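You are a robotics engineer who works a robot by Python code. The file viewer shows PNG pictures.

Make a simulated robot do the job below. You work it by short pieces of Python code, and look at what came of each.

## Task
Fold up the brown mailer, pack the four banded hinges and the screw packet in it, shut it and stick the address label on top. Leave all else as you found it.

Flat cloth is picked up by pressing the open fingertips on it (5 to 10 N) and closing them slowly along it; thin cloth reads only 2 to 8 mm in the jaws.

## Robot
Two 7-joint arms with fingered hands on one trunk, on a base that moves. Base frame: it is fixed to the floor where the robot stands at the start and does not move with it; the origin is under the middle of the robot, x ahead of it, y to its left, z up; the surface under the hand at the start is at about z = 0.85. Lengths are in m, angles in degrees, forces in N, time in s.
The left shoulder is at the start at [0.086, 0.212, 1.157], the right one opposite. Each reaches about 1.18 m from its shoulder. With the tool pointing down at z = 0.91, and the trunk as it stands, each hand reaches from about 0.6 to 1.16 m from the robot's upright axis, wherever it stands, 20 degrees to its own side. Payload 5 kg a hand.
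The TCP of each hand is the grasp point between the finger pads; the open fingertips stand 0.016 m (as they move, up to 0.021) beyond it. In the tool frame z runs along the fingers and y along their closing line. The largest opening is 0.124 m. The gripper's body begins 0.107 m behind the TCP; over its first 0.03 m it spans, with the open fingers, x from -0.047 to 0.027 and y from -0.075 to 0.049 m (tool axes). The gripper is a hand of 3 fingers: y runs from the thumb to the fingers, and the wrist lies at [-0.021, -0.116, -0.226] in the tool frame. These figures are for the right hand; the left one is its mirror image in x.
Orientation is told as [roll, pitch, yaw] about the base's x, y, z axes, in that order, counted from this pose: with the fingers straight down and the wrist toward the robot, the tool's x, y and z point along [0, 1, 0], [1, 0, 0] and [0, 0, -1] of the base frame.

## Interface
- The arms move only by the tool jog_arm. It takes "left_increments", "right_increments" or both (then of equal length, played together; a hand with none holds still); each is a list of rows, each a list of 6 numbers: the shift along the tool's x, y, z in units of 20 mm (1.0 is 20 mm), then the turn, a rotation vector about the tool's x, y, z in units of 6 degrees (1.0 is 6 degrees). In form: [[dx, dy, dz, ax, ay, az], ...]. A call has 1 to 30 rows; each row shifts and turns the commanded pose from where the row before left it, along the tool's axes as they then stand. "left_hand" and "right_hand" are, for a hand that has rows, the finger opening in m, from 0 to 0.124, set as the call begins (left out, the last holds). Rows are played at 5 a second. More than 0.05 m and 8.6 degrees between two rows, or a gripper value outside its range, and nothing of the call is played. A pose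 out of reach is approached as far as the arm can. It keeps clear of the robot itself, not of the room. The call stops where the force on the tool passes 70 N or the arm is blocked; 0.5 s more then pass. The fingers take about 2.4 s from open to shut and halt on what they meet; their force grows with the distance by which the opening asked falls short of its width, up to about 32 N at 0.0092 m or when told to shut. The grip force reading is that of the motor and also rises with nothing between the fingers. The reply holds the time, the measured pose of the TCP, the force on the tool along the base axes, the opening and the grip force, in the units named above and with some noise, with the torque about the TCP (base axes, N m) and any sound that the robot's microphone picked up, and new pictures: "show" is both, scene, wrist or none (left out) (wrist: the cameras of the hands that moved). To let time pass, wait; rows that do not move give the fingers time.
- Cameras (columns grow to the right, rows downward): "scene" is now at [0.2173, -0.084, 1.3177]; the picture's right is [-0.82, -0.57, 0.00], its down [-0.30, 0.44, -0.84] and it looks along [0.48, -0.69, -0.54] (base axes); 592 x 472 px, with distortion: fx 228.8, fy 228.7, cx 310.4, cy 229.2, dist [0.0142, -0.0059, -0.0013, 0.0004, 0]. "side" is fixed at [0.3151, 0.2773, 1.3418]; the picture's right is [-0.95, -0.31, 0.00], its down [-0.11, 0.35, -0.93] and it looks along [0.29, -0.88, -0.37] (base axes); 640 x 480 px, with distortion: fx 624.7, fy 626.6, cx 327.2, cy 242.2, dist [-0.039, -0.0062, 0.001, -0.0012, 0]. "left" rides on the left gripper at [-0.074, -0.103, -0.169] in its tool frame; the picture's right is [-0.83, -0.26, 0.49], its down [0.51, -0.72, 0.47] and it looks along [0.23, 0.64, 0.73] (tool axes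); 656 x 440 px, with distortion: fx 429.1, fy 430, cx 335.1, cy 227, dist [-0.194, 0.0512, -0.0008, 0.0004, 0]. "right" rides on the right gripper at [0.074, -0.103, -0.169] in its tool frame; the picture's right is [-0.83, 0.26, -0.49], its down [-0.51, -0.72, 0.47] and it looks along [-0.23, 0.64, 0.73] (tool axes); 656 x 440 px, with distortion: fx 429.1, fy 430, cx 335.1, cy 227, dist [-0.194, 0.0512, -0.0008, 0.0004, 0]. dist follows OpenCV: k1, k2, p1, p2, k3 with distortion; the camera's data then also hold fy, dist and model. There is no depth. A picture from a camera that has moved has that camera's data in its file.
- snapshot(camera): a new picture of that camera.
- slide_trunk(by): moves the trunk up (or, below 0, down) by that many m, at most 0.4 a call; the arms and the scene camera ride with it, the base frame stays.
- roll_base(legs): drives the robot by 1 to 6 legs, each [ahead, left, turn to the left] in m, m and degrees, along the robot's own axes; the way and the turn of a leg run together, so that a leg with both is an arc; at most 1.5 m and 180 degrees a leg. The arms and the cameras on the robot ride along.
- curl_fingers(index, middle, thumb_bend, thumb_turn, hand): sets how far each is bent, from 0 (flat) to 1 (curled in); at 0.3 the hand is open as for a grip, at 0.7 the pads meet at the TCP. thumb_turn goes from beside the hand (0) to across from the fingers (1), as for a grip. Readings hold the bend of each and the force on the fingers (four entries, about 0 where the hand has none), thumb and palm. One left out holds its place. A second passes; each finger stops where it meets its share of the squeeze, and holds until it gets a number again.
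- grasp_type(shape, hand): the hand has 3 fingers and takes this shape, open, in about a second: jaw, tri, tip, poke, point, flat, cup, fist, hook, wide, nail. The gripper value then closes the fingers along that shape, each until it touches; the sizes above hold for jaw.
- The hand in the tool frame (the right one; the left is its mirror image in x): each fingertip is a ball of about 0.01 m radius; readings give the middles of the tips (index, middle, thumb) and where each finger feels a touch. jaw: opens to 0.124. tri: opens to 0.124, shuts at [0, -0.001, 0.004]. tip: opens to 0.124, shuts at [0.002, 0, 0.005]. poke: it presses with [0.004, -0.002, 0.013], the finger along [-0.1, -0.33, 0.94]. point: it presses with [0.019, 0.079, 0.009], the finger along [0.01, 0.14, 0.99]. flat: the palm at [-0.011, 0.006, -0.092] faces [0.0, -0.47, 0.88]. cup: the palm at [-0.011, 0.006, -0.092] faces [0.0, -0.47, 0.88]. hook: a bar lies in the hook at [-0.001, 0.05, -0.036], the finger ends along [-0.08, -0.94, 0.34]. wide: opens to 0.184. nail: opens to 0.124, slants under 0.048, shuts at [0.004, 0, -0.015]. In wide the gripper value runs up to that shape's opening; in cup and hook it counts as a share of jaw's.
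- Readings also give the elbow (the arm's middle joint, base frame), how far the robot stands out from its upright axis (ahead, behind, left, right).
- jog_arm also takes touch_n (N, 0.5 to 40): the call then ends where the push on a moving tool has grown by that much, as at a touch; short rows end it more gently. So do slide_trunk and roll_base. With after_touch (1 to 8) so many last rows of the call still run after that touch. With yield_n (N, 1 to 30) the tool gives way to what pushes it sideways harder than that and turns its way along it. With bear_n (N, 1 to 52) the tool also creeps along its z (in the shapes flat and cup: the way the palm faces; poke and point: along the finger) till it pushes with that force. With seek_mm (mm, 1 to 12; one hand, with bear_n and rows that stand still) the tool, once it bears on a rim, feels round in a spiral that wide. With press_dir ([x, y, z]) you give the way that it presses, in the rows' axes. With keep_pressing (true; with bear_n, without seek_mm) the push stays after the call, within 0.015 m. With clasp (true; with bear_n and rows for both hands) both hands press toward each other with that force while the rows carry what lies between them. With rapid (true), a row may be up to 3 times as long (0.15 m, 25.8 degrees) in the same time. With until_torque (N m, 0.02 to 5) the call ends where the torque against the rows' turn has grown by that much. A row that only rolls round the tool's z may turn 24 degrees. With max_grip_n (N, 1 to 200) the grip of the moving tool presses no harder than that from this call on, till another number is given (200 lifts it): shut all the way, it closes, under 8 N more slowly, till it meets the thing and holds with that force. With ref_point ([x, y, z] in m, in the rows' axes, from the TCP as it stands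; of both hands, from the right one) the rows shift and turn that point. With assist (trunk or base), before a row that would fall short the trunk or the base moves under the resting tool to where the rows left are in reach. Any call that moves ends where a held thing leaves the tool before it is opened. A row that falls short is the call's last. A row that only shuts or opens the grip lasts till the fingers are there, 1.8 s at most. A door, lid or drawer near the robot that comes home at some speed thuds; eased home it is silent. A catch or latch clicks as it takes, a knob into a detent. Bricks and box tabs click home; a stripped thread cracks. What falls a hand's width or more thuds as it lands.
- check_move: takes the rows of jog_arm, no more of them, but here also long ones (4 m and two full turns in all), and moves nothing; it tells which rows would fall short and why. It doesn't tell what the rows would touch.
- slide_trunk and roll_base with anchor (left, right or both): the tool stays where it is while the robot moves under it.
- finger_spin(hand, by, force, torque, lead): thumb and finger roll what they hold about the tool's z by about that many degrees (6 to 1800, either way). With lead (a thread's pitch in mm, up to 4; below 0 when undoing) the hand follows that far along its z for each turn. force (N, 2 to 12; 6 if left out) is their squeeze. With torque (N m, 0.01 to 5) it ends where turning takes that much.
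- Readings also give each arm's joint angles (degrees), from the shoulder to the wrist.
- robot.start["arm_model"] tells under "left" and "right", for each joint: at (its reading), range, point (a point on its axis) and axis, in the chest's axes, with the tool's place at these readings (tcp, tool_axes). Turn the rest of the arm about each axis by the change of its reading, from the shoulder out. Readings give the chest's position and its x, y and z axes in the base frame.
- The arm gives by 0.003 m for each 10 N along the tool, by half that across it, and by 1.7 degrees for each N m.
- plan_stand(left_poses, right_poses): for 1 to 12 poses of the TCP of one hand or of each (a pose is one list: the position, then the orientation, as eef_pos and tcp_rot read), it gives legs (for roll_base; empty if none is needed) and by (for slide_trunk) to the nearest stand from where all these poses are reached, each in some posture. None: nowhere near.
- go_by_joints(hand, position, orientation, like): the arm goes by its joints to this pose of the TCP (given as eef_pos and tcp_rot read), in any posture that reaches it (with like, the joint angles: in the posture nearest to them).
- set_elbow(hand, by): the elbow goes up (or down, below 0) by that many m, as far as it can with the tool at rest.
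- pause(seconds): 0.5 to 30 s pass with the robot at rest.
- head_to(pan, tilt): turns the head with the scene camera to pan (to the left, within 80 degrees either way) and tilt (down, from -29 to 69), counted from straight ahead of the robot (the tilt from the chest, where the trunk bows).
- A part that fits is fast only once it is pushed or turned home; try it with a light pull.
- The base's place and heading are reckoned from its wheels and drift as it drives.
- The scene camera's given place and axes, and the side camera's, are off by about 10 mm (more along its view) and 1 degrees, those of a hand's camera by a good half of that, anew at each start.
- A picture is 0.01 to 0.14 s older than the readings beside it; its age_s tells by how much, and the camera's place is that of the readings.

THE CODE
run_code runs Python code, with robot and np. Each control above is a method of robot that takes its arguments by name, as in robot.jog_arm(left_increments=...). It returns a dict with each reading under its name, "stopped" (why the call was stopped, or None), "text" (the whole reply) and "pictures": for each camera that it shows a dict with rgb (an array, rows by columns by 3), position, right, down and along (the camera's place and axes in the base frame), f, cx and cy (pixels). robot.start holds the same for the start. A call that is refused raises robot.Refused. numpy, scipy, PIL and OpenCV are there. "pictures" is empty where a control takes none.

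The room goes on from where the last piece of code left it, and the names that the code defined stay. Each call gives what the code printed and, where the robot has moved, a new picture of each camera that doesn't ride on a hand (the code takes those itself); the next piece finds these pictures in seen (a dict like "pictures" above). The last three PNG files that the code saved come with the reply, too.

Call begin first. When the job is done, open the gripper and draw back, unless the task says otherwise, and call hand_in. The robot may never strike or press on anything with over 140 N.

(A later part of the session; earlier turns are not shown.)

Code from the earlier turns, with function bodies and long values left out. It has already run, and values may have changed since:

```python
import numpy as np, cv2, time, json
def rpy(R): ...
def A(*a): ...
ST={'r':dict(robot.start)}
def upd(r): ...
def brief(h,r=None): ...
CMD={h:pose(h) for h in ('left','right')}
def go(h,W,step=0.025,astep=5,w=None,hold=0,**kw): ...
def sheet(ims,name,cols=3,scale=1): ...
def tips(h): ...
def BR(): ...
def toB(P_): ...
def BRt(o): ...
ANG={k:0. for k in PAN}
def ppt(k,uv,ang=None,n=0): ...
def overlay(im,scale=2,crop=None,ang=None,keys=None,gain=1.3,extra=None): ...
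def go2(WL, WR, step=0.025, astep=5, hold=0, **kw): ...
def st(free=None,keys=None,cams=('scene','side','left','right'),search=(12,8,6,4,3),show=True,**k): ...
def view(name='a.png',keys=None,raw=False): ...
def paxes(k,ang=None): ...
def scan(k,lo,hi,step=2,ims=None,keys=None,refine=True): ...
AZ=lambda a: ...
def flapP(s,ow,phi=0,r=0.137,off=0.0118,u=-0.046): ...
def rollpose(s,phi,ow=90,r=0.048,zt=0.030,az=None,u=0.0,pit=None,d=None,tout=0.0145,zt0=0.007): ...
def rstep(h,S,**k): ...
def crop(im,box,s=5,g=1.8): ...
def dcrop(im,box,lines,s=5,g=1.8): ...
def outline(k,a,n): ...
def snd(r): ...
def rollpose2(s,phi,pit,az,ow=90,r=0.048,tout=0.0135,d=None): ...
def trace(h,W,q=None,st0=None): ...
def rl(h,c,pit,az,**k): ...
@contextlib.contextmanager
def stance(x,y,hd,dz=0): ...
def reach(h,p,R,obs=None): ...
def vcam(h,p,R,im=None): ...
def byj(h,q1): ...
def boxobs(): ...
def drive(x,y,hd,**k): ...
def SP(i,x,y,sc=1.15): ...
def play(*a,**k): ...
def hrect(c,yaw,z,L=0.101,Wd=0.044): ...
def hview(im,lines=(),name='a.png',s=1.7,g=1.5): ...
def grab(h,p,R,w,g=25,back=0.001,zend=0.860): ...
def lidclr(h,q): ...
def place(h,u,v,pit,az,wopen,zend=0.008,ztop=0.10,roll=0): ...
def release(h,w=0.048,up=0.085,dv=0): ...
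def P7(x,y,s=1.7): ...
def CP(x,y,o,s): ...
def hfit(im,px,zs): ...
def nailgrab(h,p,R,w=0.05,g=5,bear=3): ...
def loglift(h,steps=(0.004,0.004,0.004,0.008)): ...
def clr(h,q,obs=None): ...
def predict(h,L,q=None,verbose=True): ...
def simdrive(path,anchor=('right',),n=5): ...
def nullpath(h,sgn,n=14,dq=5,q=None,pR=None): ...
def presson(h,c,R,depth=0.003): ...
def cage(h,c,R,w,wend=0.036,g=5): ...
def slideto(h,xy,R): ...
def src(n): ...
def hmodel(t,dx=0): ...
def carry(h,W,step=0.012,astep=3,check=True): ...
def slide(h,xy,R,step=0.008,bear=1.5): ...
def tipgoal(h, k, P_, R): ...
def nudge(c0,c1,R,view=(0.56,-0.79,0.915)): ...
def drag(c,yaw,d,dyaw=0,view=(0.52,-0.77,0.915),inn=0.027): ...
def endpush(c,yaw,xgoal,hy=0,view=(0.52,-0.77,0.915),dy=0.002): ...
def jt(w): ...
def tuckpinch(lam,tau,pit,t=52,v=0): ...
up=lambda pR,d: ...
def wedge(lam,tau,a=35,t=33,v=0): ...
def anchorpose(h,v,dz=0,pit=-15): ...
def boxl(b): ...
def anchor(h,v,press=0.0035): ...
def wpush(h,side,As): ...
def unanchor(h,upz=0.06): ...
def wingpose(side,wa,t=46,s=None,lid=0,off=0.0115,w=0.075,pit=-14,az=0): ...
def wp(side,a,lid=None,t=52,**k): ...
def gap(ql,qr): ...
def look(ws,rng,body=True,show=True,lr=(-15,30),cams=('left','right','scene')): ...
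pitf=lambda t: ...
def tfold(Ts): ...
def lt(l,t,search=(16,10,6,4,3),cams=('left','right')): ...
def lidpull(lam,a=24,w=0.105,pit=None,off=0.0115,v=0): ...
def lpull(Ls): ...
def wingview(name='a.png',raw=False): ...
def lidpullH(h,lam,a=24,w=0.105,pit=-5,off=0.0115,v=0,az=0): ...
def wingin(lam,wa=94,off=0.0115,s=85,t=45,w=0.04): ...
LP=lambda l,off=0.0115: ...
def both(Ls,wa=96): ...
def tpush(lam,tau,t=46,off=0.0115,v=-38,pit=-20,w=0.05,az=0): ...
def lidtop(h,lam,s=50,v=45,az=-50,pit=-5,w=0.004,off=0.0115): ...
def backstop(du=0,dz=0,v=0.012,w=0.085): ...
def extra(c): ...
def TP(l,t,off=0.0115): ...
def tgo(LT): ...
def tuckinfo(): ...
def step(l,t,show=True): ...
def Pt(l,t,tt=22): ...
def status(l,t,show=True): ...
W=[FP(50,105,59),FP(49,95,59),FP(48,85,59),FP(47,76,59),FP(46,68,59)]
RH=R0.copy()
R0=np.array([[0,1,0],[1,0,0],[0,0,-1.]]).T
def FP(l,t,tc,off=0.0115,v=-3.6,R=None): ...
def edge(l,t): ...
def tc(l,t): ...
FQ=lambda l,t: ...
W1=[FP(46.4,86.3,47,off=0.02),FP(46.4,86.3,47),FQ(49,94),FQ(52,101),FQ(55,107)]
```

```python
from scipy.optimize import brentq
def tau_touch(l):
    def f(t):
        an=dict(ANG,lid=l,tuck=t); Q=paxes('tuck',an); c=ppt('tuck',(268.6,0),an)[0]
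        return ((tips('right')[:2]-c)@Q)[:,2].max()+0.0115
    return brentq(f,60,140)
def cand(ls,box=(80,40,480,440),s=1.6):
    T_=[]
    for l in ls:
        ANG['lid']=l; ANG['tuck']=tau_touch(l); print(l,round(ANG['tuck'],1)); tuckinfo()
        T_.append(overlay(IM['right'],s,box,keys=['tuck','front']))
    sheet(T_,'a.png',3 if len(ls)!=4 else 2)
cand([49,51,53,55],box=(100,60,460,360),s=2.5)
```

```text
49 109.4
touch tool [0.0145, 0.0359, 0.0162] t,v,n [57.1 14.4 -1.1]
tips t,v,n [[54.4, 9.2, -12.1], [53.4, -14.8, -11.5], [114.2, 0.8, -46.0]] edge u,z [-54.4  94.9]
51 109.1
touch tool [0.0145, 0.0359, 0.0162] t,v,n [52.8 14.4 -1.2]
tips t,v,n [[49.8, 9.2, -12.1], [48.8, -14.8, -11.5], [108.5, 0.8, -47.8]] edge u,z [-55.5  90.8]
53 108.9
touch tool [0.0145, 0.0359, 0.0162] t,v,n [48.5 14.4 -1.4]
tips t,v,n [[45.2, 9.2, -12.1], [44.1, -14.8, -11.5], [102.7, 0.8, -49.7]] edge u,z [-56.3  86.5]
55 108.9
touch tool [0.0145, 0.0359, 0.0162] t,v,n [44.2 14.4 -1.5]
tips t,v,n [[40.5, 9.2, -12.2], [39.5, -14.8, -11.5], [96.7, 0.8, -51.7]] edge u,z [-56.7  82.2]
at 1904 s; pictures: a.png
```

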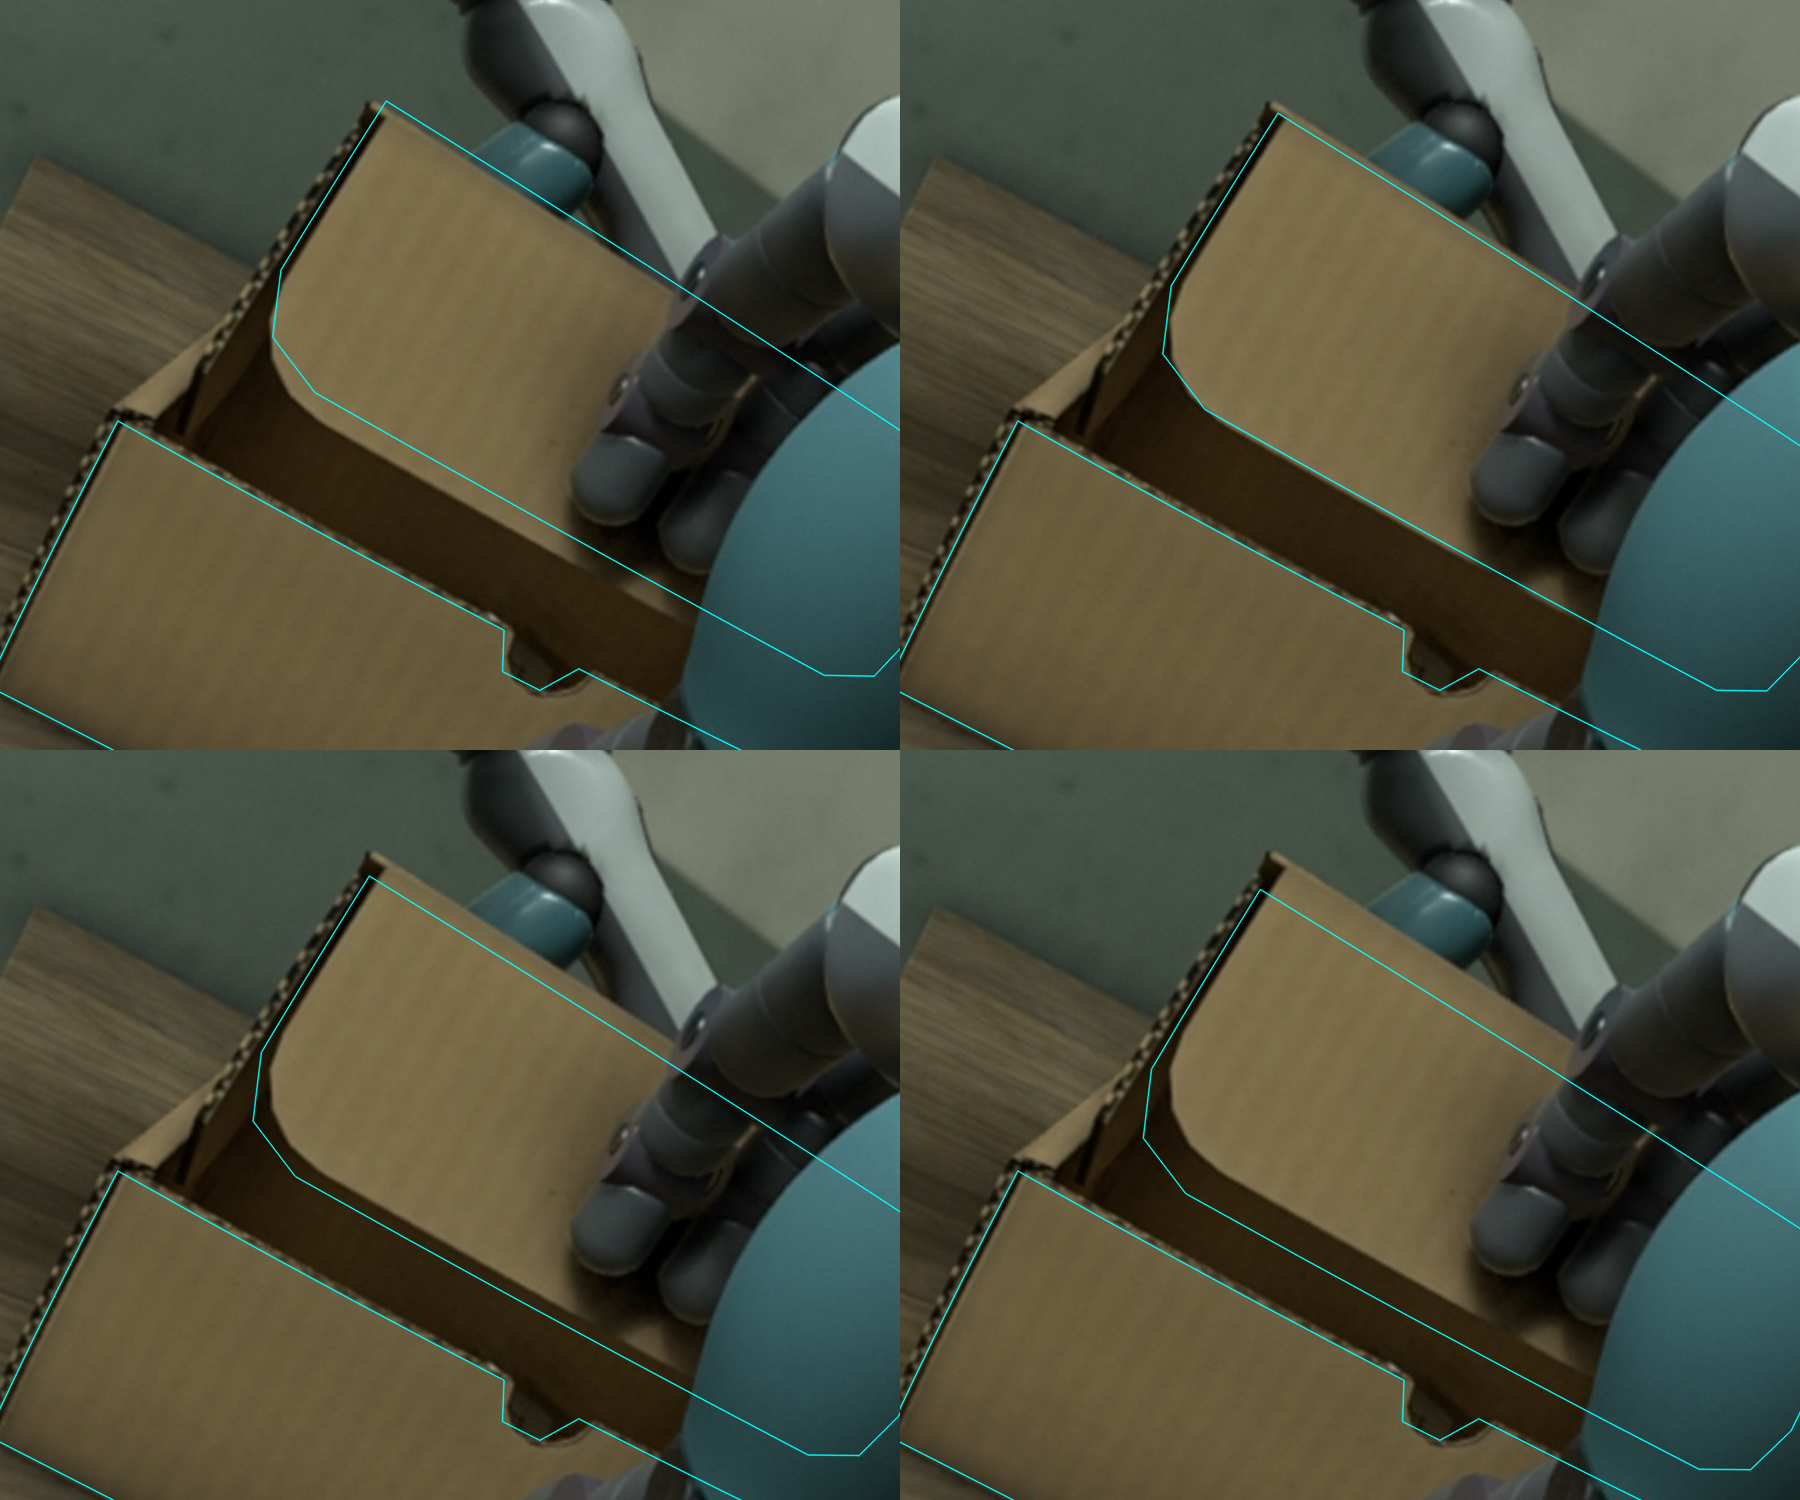

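```python
ANG['lid']=51; ANG['tuck']=109
def LP(lam,s=None,off=0.0115,v=0,w=0.085):
    s=88-11.5*np.radians(lam-51) if s is None else s
    F=ppt('lid',(139.4+s,v),dict(ANG,lid=lam),-off)[0]; R=BRt((0,0,-86)); t=jt(w)*A(-1,1,1)
    return (F-R@((t[0]+t[2])/2),R)
pL,RL=CMD['left']; du=BR()@A(1,0,0)
WL=[(pL+0.015*du,RL),(pL+0.015*du+A(0,0,0.06),RL),LP(51,off=0.04),LP(51,off=0.02)]
q=trace('left',WL+[LP(51),LP(70),LP(90)])
print(gap(q,A(ST['r']['right_joint angles'])))
r=go('left',WL[:1],step=0.004,quiet=True); r=go('left',WL[1:],step=0.012,quiet=True); r=upd(robot.pause(seconds=0.5)); brief('left'); brief('right')
st(['x','y','th'],['owL','owR','front','back','stL','stR','base'],cams=('left','right','scene'),show=False,search=(4,3)); view(keys=['lid','tuck','front'])
```

```text
[97.0, 12.0, 60.0] (0.038, 'cam', 'lid') 0.0 [67.0, 3.0, -50.0, 50.0, 72.0, -71.0, -56.0] [0.45, -0.06, 1.14]
   [97.0, 12.0, 120.0] (0.068, 'cam', 'lid') 0.0 [70.0, 5.0, -50.0, 55.0, 73.0, -74.0, -51.0] [0.47, -0.06, 1.16]
   [29.0, -0.0, 163.0] (0.111, 'cam', 'lid') 0.0 [66.0, 9.0, -51.0, 73.0, 70.0, -77.0, -38.0] [0.46, -0.01, 1.13]
   [16.0, -0.0, 147.0] (0.118, 'fore', 'lid') 0.0 [65.0, 10.0, -51.0, 75.0, 70.0, -77.0, -37.0] [0.46, -0.01, 1.12]
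   [11.0, -0.0, 141.0] (0.114, 'fore', 'lid') 0.0001 [64.0, 10.0, -52.0, 76.0, 69.0, -76.0, -36.0] [0.45, -0.0, 1.12]
   [-3.0, -0.0, 116.0] (0.093, 'cam', 'lid') 0.0 [62.0, 11.0, -52.0, 78.0, 68.0, -75.0, -36.0] [0.44, 0.01, 1.1]
   [-8.0, -0.0, 88.0] (0.065, 'cam', 'lid') 0.0 [60.0, 11.0, -53.0, 77.0, 67.0, -73.0, -37.0] [0.44, 0.01, 1.09]
(0.163, 'fore', 'cam')
left pos [0.632, -0.4904, 1.0005] rot [-0.1, 0.0, -100.5] F [0.1, 0.6, -0.4] w 0.086 ff [0.0, 0.0, 0.0, 0.0, 0.0, 0.0] elb [0.4555, -0.0079, 1.121] q [65.0, 9.9, -51.2, 75.1, 69.5, -76.9, -36.6] 
right pos [0.529, -0.4596, 0.9448] rot [0.3, -40.7, -15.8] F [-2.1, 0.3, 0.1] w 0.0503 ff [1.4, 0.0, 0.0, 0.1, 0.0, 0.0] elb [-0.1226, -0.4817, 0.914] q [3.0, 18.5, -17.7, 123.9, -22.6, -41.9, 37.4] 
fit n 262 med 0.98 {'x': 616.8, 'y': -483.3, 'th': -14.4} inT [  7.5 110.3]
at 1909 s; pictures: scene, side, a.png
```

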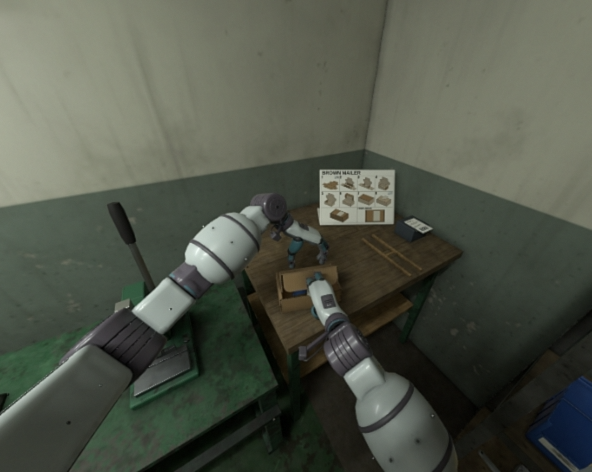

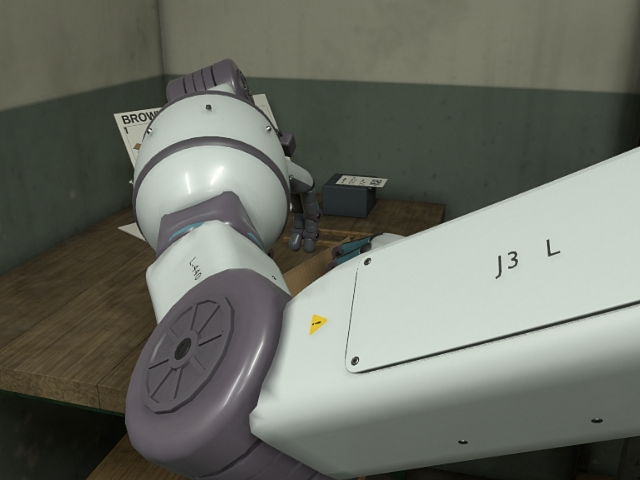

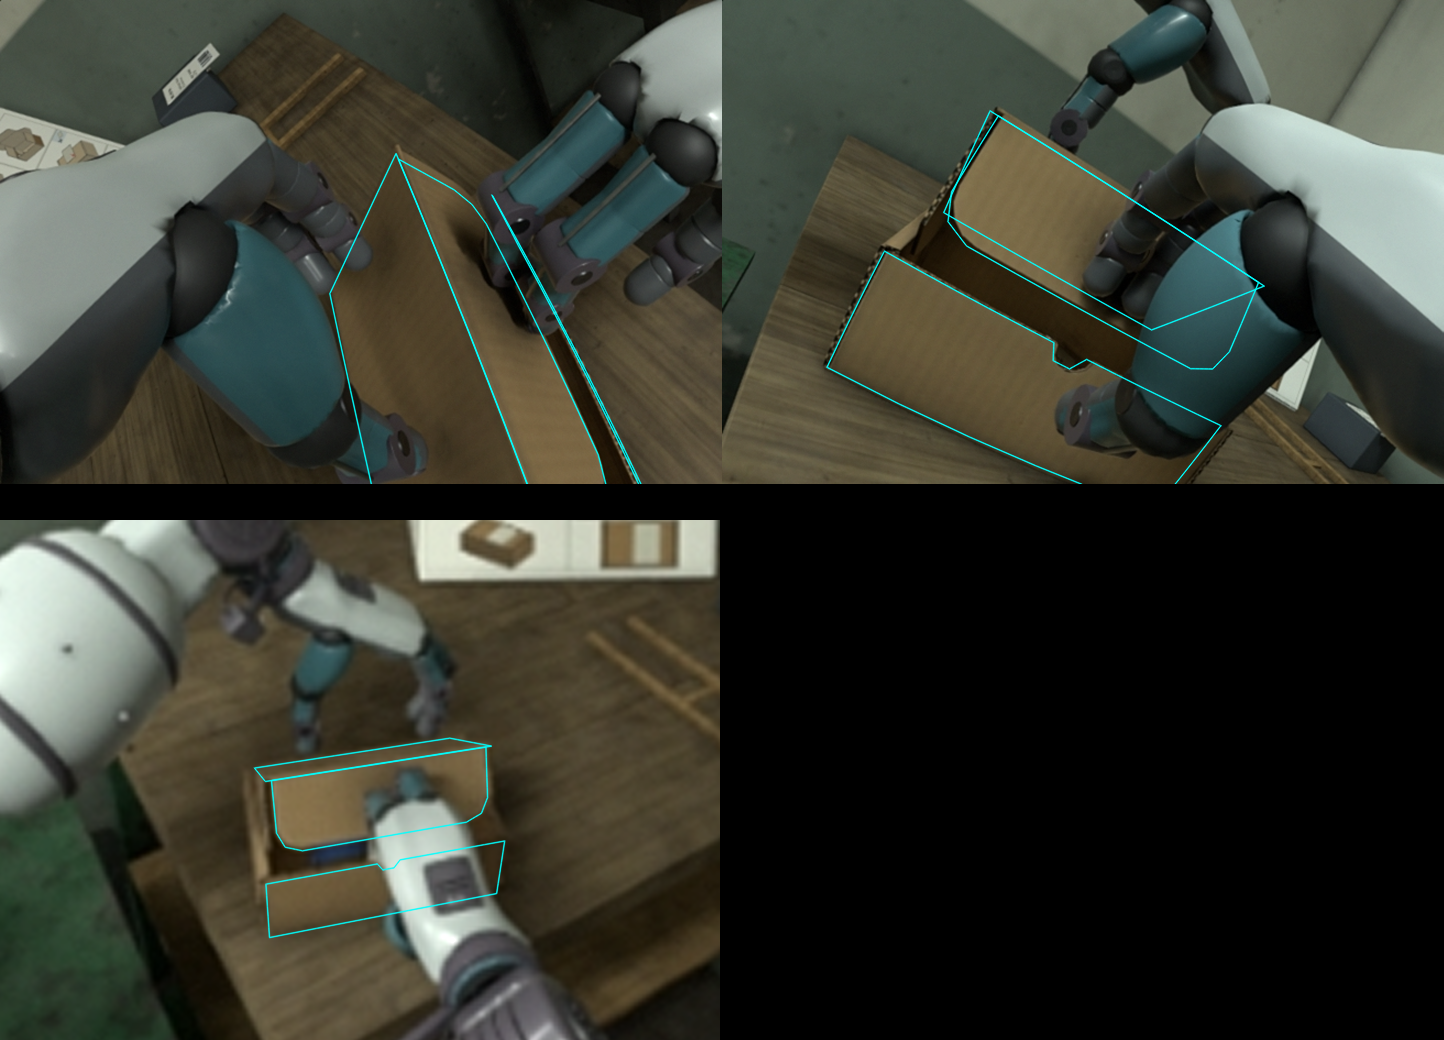

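```python
def rep():
    r=upd(robot.pause(seconds=0.5))
    print('R',(A(r['right_mean force'])@BR()).round(2),r['right_finger forces'],'L',(A(r['left_mean force'])@BR()).round(2),r['left_finger forces'],snd(r)); return r
r=go('left',[LP(51)],step=0.002,quiet=True); rep()
r=go('left',[LP(53)],step=0.002,quiet=True); rep()
print((toB(CMD['right'][0])*1000).round(1),[(toB(FP(l,108,t)[0])*1000).round(1) for l,t in [(53,45),(58,41),(63,38)]])
```

```text
R [-1.54 -1.    0.37] [1.4, 0.0, 0.0, 0.0, 0.1, 0.1] L [ 0.58 -0.42  1.64] [1.4, 0.0, 0.0, 0.0, 0.3, 0.0] ['stops so far: 3']
R [-1.83  0.11 -0.27] [1.6, 0.0, 0.1, 0.0, 0.0, 0.1] L [ 1.13 -0.22  2.41] [2.1, 0.0, 0.1, 0.0, 0.3, 0.1] ['stops so far: 3']
[-89.9   1.3  92.8] [array([-89.8,   0.8,  93.1]), array([-91.8,   0.8,  85.7]), array([-93.6,   0.8,  77.1])]
at 1912 s; pictures: scene, side
```

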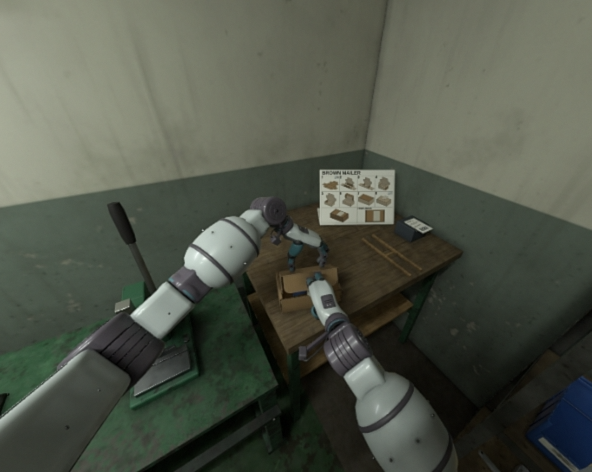

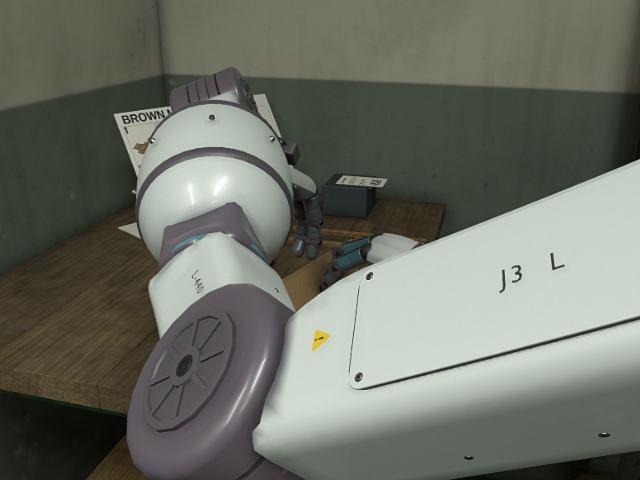

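```python
r=go2([LP(57.5)],[FP(57.5,108,42)],step=0.0015,quiet=True); rep()
ANG['lid']=58; ANG['tuck']=108
st(['x','y','th'],['owL','owR','front','back','stL','stR','base'],cams=('left','right','scene'),show=False,search=(4,3))
ANG['tuck']=tau_touch(58); print(ANG['tuck']); tuckinfo()
sheet([overlay(IM['right'],2.4,(80,60,480,400),keys=['tuck','front']),crop(IM['right'],(80,60,480,400),2.4,1.7),overlay(IM['left'],2.4,(256,100,656,440),keys=['tuck','front','lid']),crop(IM['left'],(256,100,656,440),2.4,1.7)],'a.png',2)
```

```text
R [-2.16  0.64  0.12] [0.8, 1.8, 0.0, 0.0, 0.0, 0.0] L [0.98 0.42 3.09] [2.3, 0.1, 0.0, 0.0, 0.5, 0.0] ['stops so far: 3']
fit n 255 med 0.79 {'x': 617.2, 'y': -483.8, 'th': -14.8} inT [  7.9 109.7]
106.99303983284965
touch tool [0.0136, 0.0364, 0.0163] t,v,n [45.7 12.7 -1.3]
touch tool [-0.0147, 0.057, 0.001] t,v,n [ 20.2 -15.7  -2.8]
tips t,v,n [[40.3, 7.4, -11.5], [40.7, -16.2, -12.5], [97.7, -0.4, -52.6]] edge u,z [-59.3  76.2]
at 1914 s; pictures: scene, side, a.png
```

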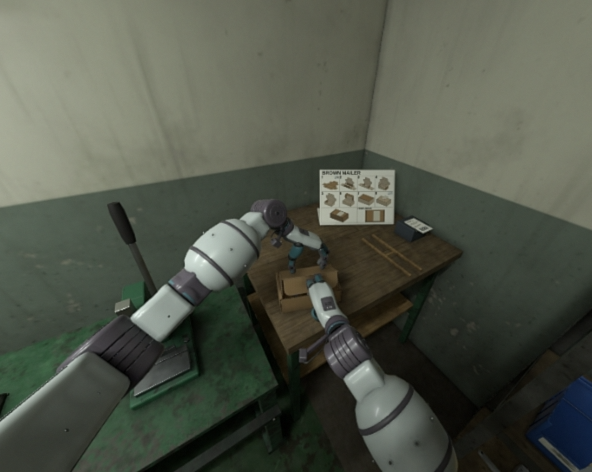

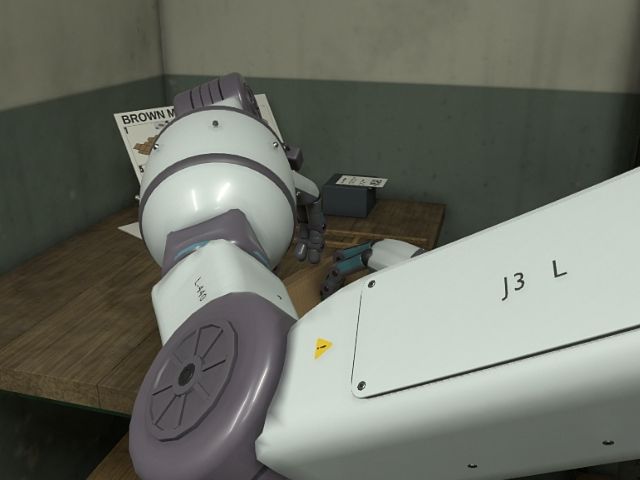

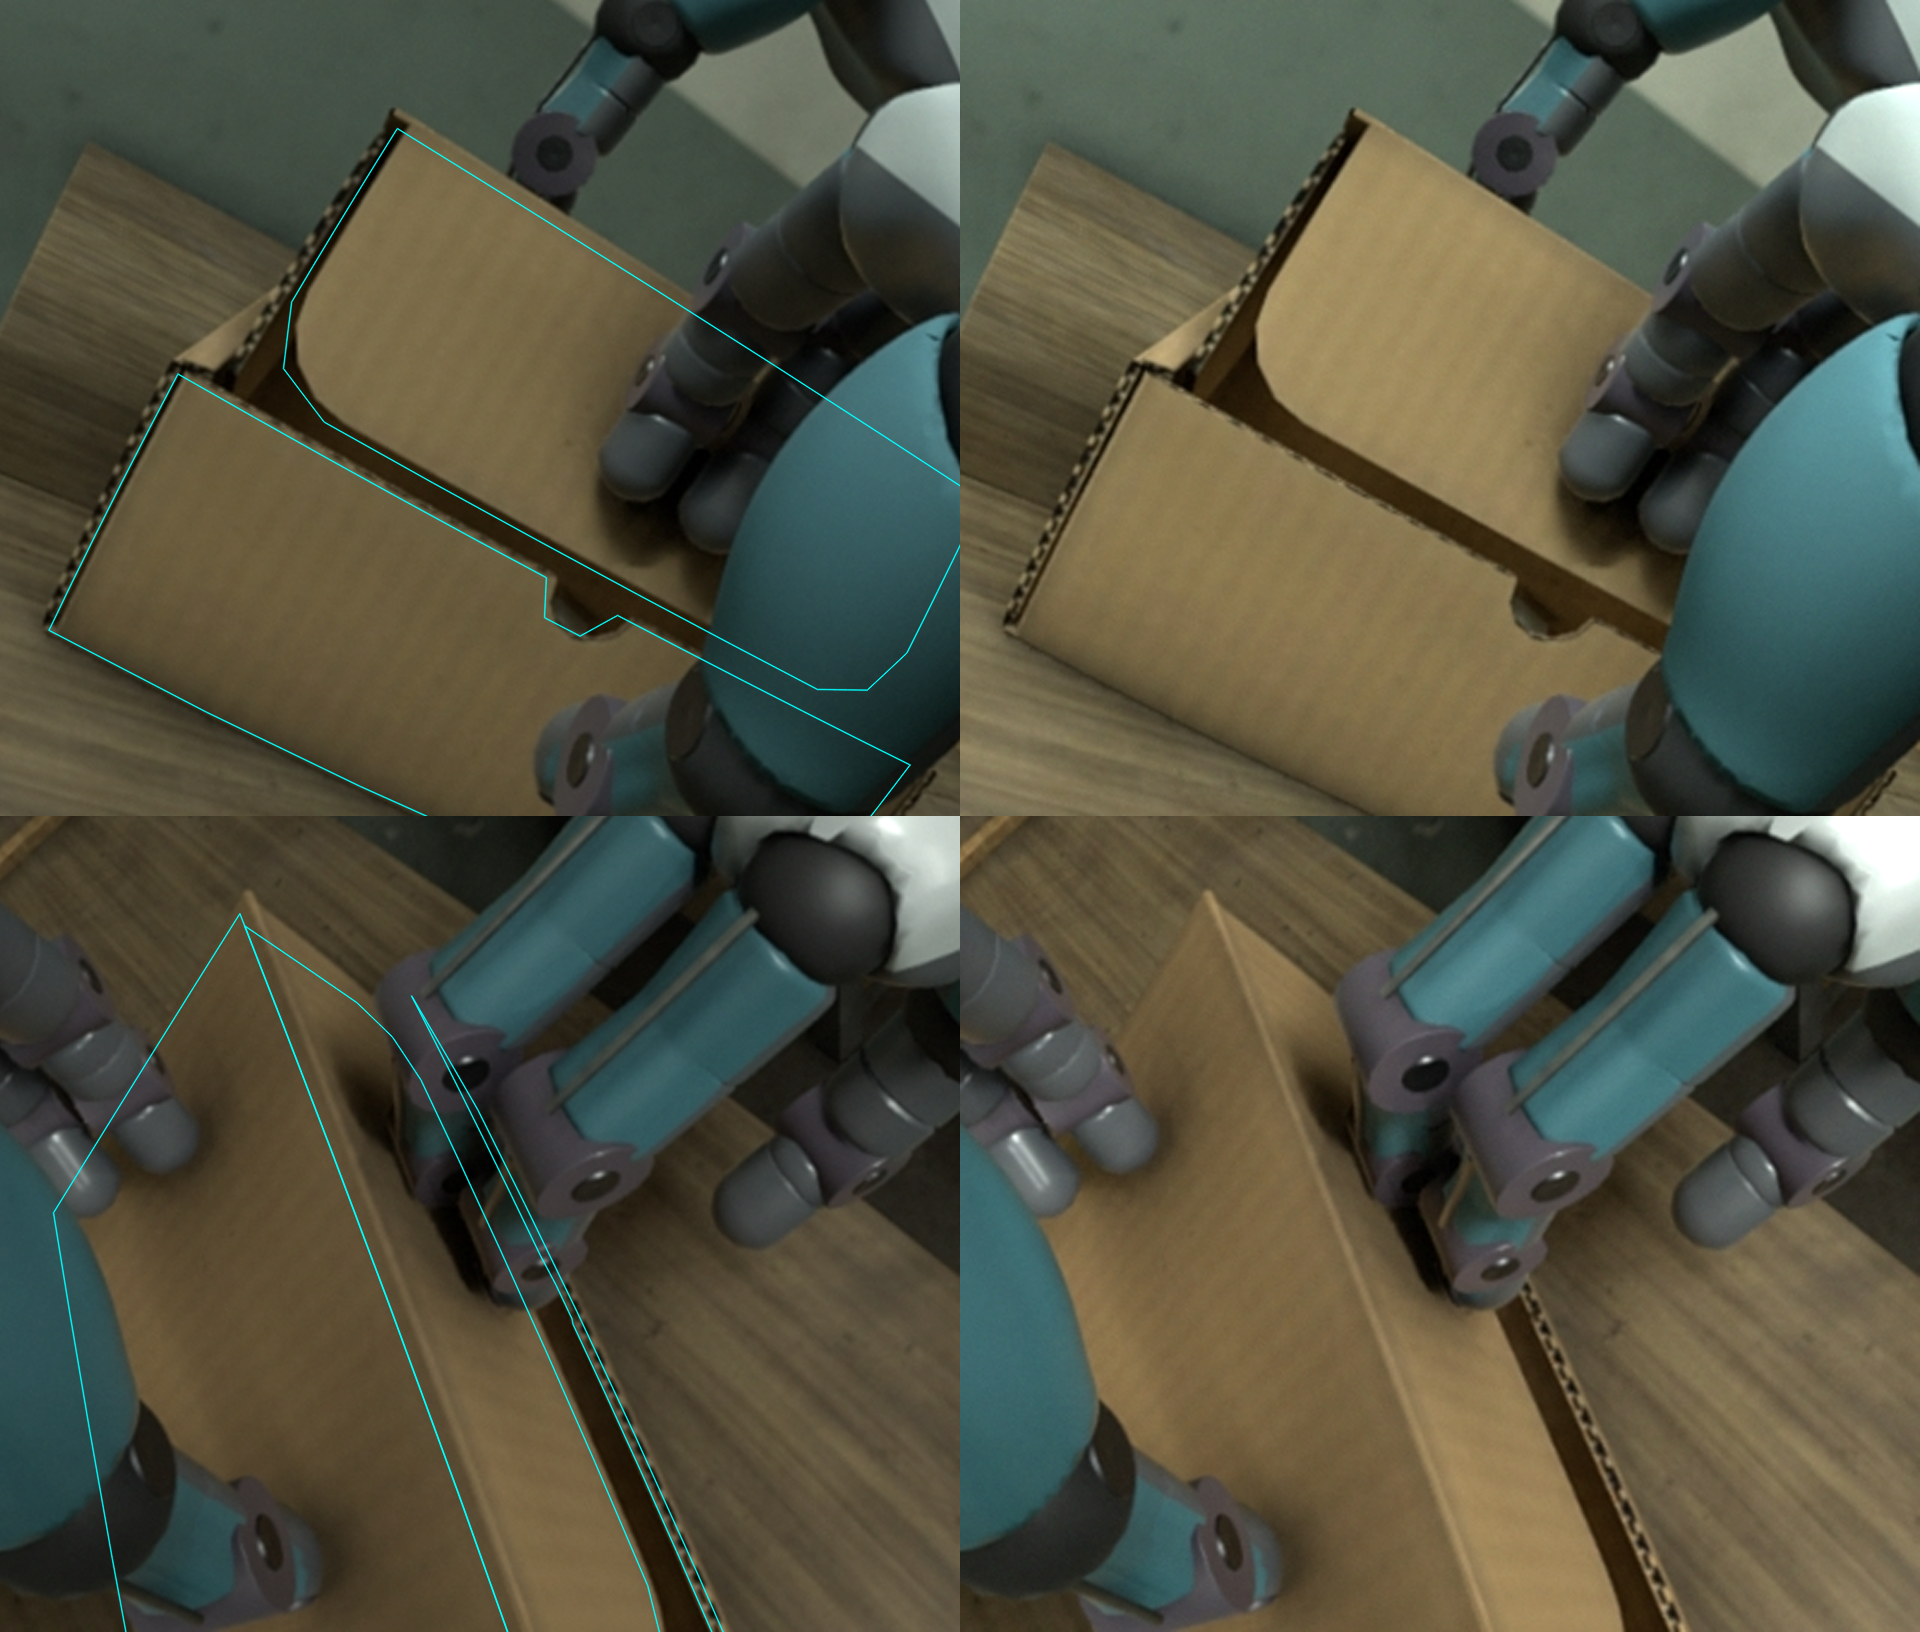

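```python
r=go2([LP(61)],[FP(60,107,41)],step=0.0015,quiet=True); rep()
r=go2([LP(66)],[FP(65,105,38.5)],step=0.0015,quiet=True); rep()
ANG['lid']=65; ANG['tuck']=105
st(['x','y','th'],['owL','owR','front','back','stL','stR','base'],cams=('left','right','scene'),show=False,search=(4,3)); tuckinfo(); print((toB(tips('right'))*1000).round())
sheet([crop(IM['right'],(80,60,480,400),2.4,1.7),crop(IM['left'],(256,100,656,440),2.4,1.7)],'a.png',2)
```

```text
R [-3.94 -0.76 -0.33] [0.1, 3.8, 0.0, 0.1, 0.0, 0.0] L [1.32 1.15 3.88] [3.6, 0.0, 0.0, 0.0, 0.7, 0.1] ['stops so far: 3']
R [-5.47  0.26 -0.63] [0.1, 5.0, 0.1, 0.1, 0.0, 0.0] L [2.07 0.81 5.13] [2.6, 0.0, 0.1, 0.0, 2.9, 0.0] ['stops so far: 3']
fit n 265 med 0.90 {'x': 618.9, 'y': -484.1, 'th': -14.5} inT [  9.5 109.3]
touch tool [-0.0161, 0.0577, -0.0003] t,v,n [ 17.8 -16.6  -5.9]
tips t,v,n [[40.6, 8.5, -16.2], [39.8, -15.2, -16.4], [91.9, 0.9, -61.5]] edge u,z [-61.1  61.1]
[[ -72.    9.   90.]
 [ -72.  -15.   91.]
 [-126.    1.   48.]]
at 1918 s; pictures: scene, side, a.png
```

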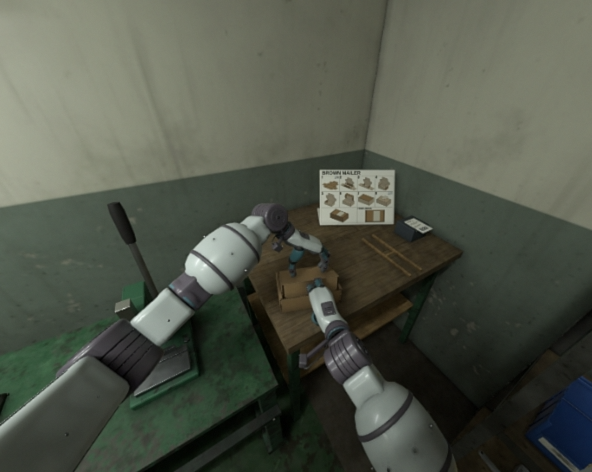

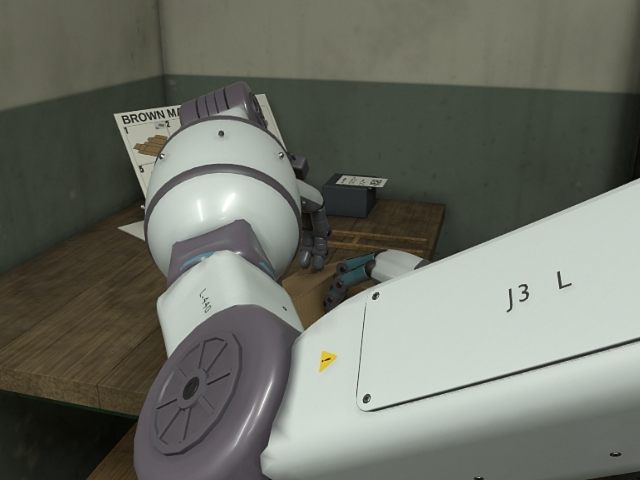

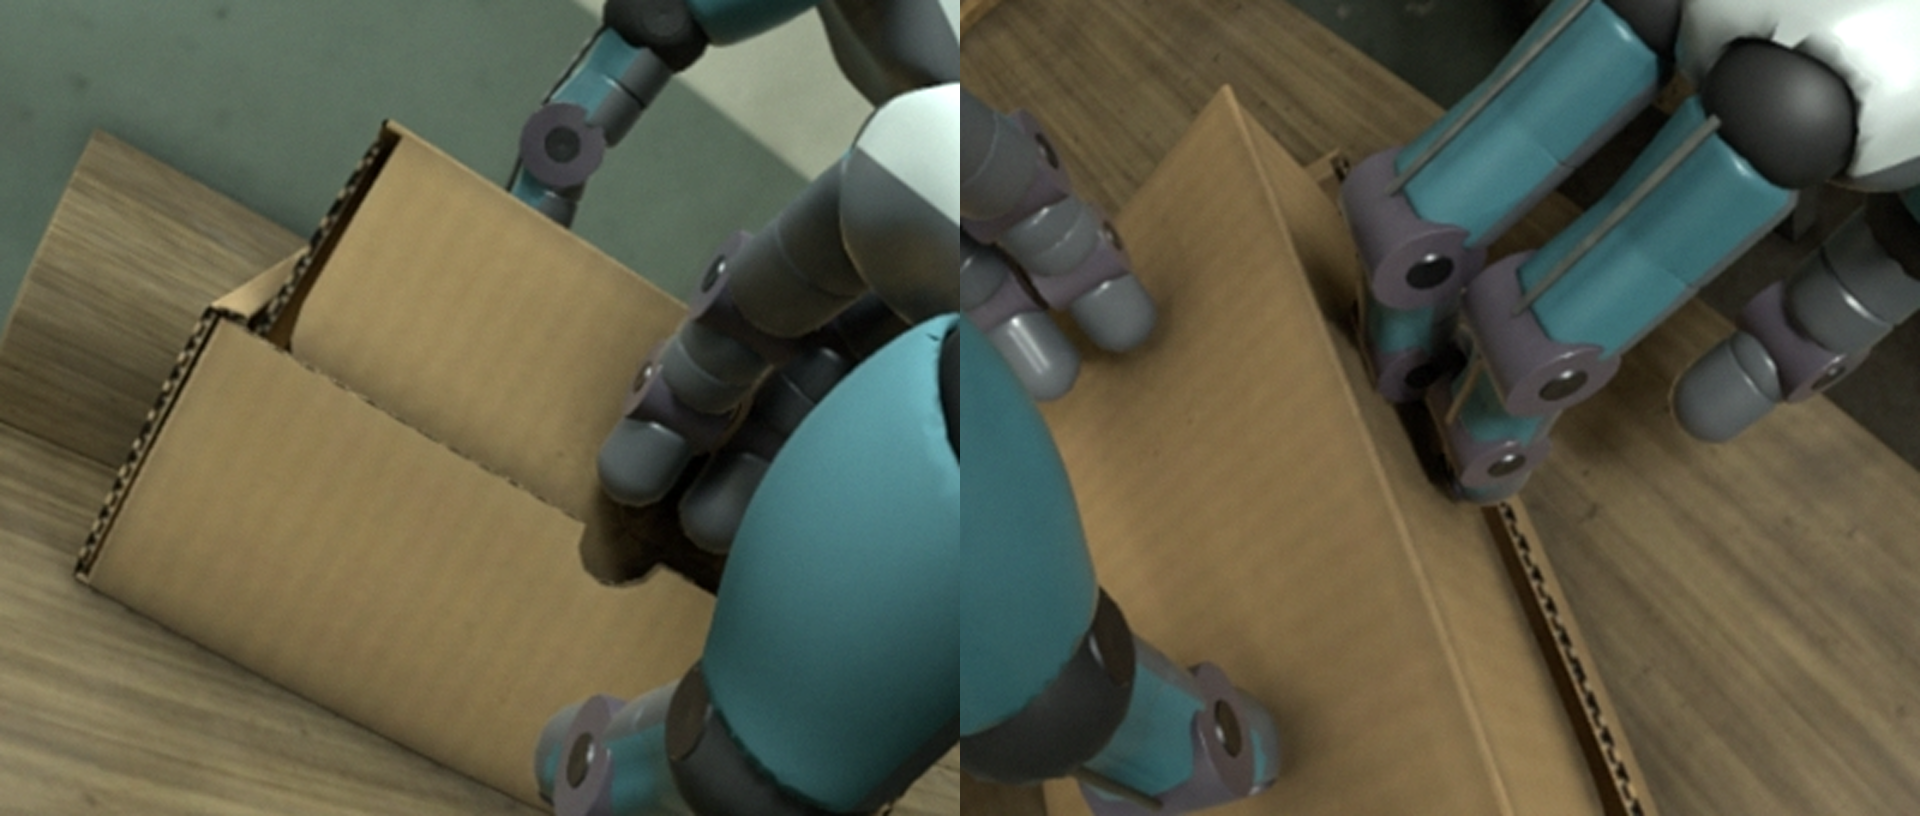

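```python
p=CMD['right'][0]; Wr=[(p-0.012*du+A(0,0,0.003),None),(p-0.03*du+A(0,0,0.02),None)]; trace('right',Wr)
go('right',Wr,step=0.004,quiet=True); rep()
st(['x','y','th'],['owL','owR','front','back','stL','stR','base'],cams=('left','right','scene'),show=False,search=(4,3))
for l in (70,75,80,84,87):
    r=go('left',[LP(l)],step=0.002,quiet=True); print(l,end=' '); r=rep()
    if r['left_mean force'][2]>12: break
ANG['lid']=l-1; ANG['tuck']=93
st(['x','y','th'],['owL','owR','front','back','stL','stR','base'],cams=('left','right','scene'),show=False,search=(4,3))
sheet([crop(IM['right'],(80,60,480,400),2.4,1.7),crop(IM['left'],(256,100,656,440),2.4,1.7)],'a.png',2)
```

```text
[-110.0, 1.0, 76.0] (0.152, 'cam', 'table') 0.0002 [-0.0, 18.0, -17.0, 124.0, -24.0, -39.0, 38.0] [-0.15, -0.47, 0.91]
   [-128.0, 1.0, 93.0] (0.176, 'cam', 'table') 0.0 [-2.0, 19.0, -17.0, 127.0, -24.0, -41.0, 38.0] [-0.16, -0.48, 0.92]
R [ 0.04  0.02 -0.05] [0.0, 0.0, 0.0, 0.0, 0.1, 0.0] L [-0.22 -0.12  0.02] [0.1, 0.0, 0.0, 0.1, 0.0, 0.0] ['stops so far: 3']
fit n 275 med 0.92 {'x': 619.8, 'y': -483.6, 'th': -14.5} inT [ 10.5 109.8]
70 R [0.18 0.03 0.1 ] [0.0, 0.0, 0.0, 0.1, 0.0, 0.0] L [0.21 0.5  2.37] [3.0, 0.1, 0.1, 0.1, 0.0, 0.0] ['stops so far: 3']
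75 R [0.09 0.21 0.11] [0.0, 0.0, 0.0, 0.0, 0.0, 0.1] L [ 0.55 -0.15  1.75] [2.0, 0.0, 0.0, 0.1, 0.3, 0.1] ['stops so far: 3']
80 R [-0.07 -0.06 -0.15] [0.0, 0.0, 0.0, 0.0, 0.1, 0.0] L [-0.12  0.64  2.51] [2.4, 0.1, 0.0, 0.0, 0.0, 0.0] ['stops so far: 3']
84 R [-0.09  0.65 -0.07] [0.0, 0.1, 0.1, 0.0, 0.0, 0.0] L [ 0.74 -0.41  1.96] [2.0, 0.0, 0.0, 0.0, 0.0, 0.0] ['stops so far: 3']
87 R [ 0.12 -0.06  0.03] [0.1, 0.0, 0.0, 0.0, 0.0, 0.0] L [-0.02 -0.69  2.3 ] [1.9, 0.0, 0.1, 0.0, 0.0, 0.0] ['stops so far: 3']
fit n 290 med 0.96 {'x': 620.1, 'y': -483.7, 'th': -14.6} inT [ 10.8 109.7]
at 1929 s; pictures: scene, side, a.png
```

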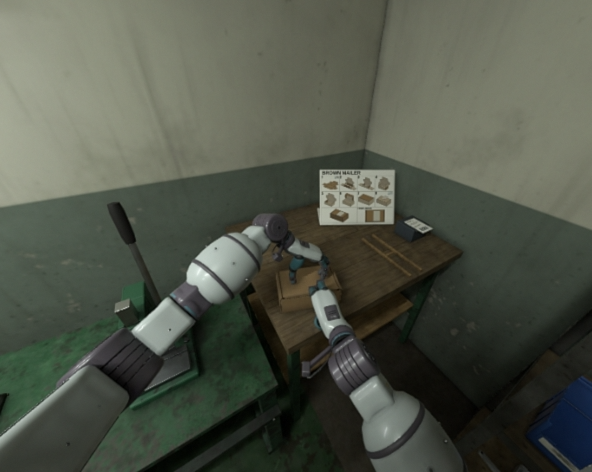

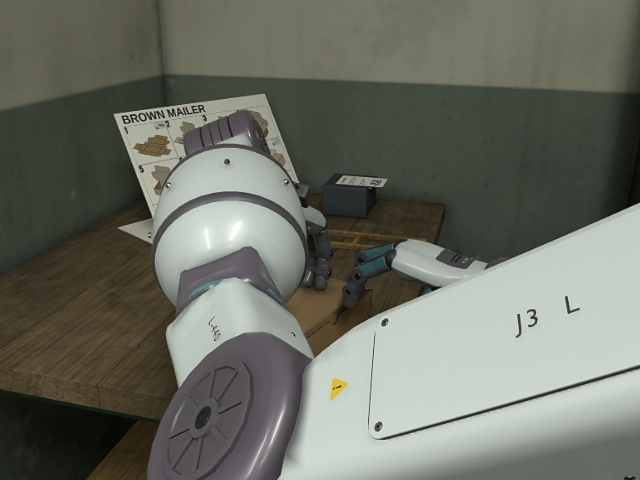

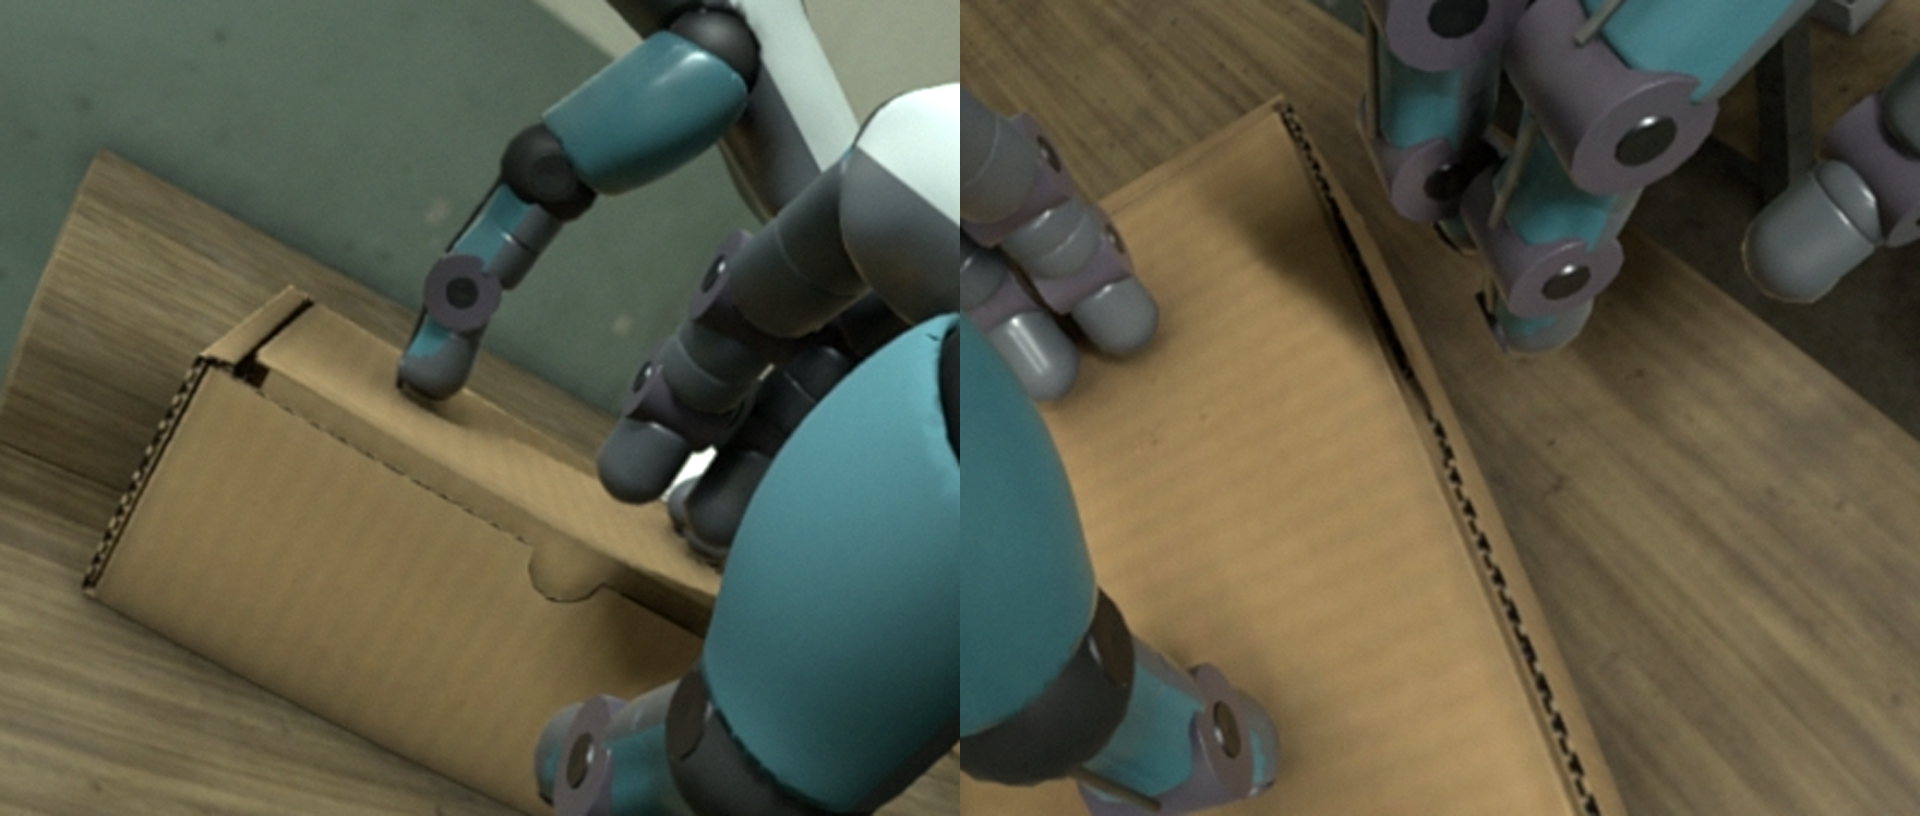

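```python
for l in (89,90.5,92,93.5,95):
    r=go('left',[LP(l)],step=0.001,quiet=True); print(l,r.get('sound'),end=' '); print([x for x in r['text'].split('\n') if 'heard' in x or 'sound' in x.lower()],end=' '); r=rep()
    if r['left_mean force'][2]>6: break
print((toB(tips('left'))*1000).round(1))
ANG['lid']=90; ANG['tuck']=90
st(['x','y','th'],['owL','owR','front','back','stL','stR','base'],cams=('left','right','scene'),show=False,search=(4,3))
sheet([crop(IM['right'],(80,60,480,400),2.4,1.7),crop(IM['left'],(256,100,656,440),2.4,1.7)],'a.png',2)
```

```text
89 None [] R [-0.24  0.09  0.28] [0.0, 0.1, 0.0, 0.1, 0.1, 0.0] L [-0.49  0.43  2.24] [0.0, 2.2, 0.0, 0.0, 0.1, 0.0] ['stops so far: 3']
90.5 None [] R [-0.09 -0.24 -0.05] [0.0, 0.0, 0.0, 0.1, 0.0, 0.0] L [-0.41  0.05  3.04] [0.0, 3.4, 0.1, 0.0, 0.1, 0.0] ['stops so far: 3']
92 None [] R [ 0.1  -0.02 -0.41] [0.0, 0.0, 0.0, 0.1, 0.0, 0.0] L [0.06 0.11 2.8 ] [0.0, 3.4, 0.0, 0.0, 0.1, 0.1] ['stops so far: 3']
93.5 None [] R [-0.14 -0.23 -0.34] [0.0, 0.0, 0.0, 0.1, 0.0, 0.1] L [-0.9   0.07  6.99] [0.1, 7.2, 0.0, 0.0, 0.1, 0.0] ['stops so far: 3']
[[-13.6 -53.1  83.3]
 [ 11.7 -51.8  83.6]
 [-11.7  53.1  83.5]]
fit n 290 med 0.95 {'x': 620.0, 'y': -482.9, 'th': -14.2} inT [ 10.7 110.5]
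at 1935 s; pictures: scene, side, a.png
```

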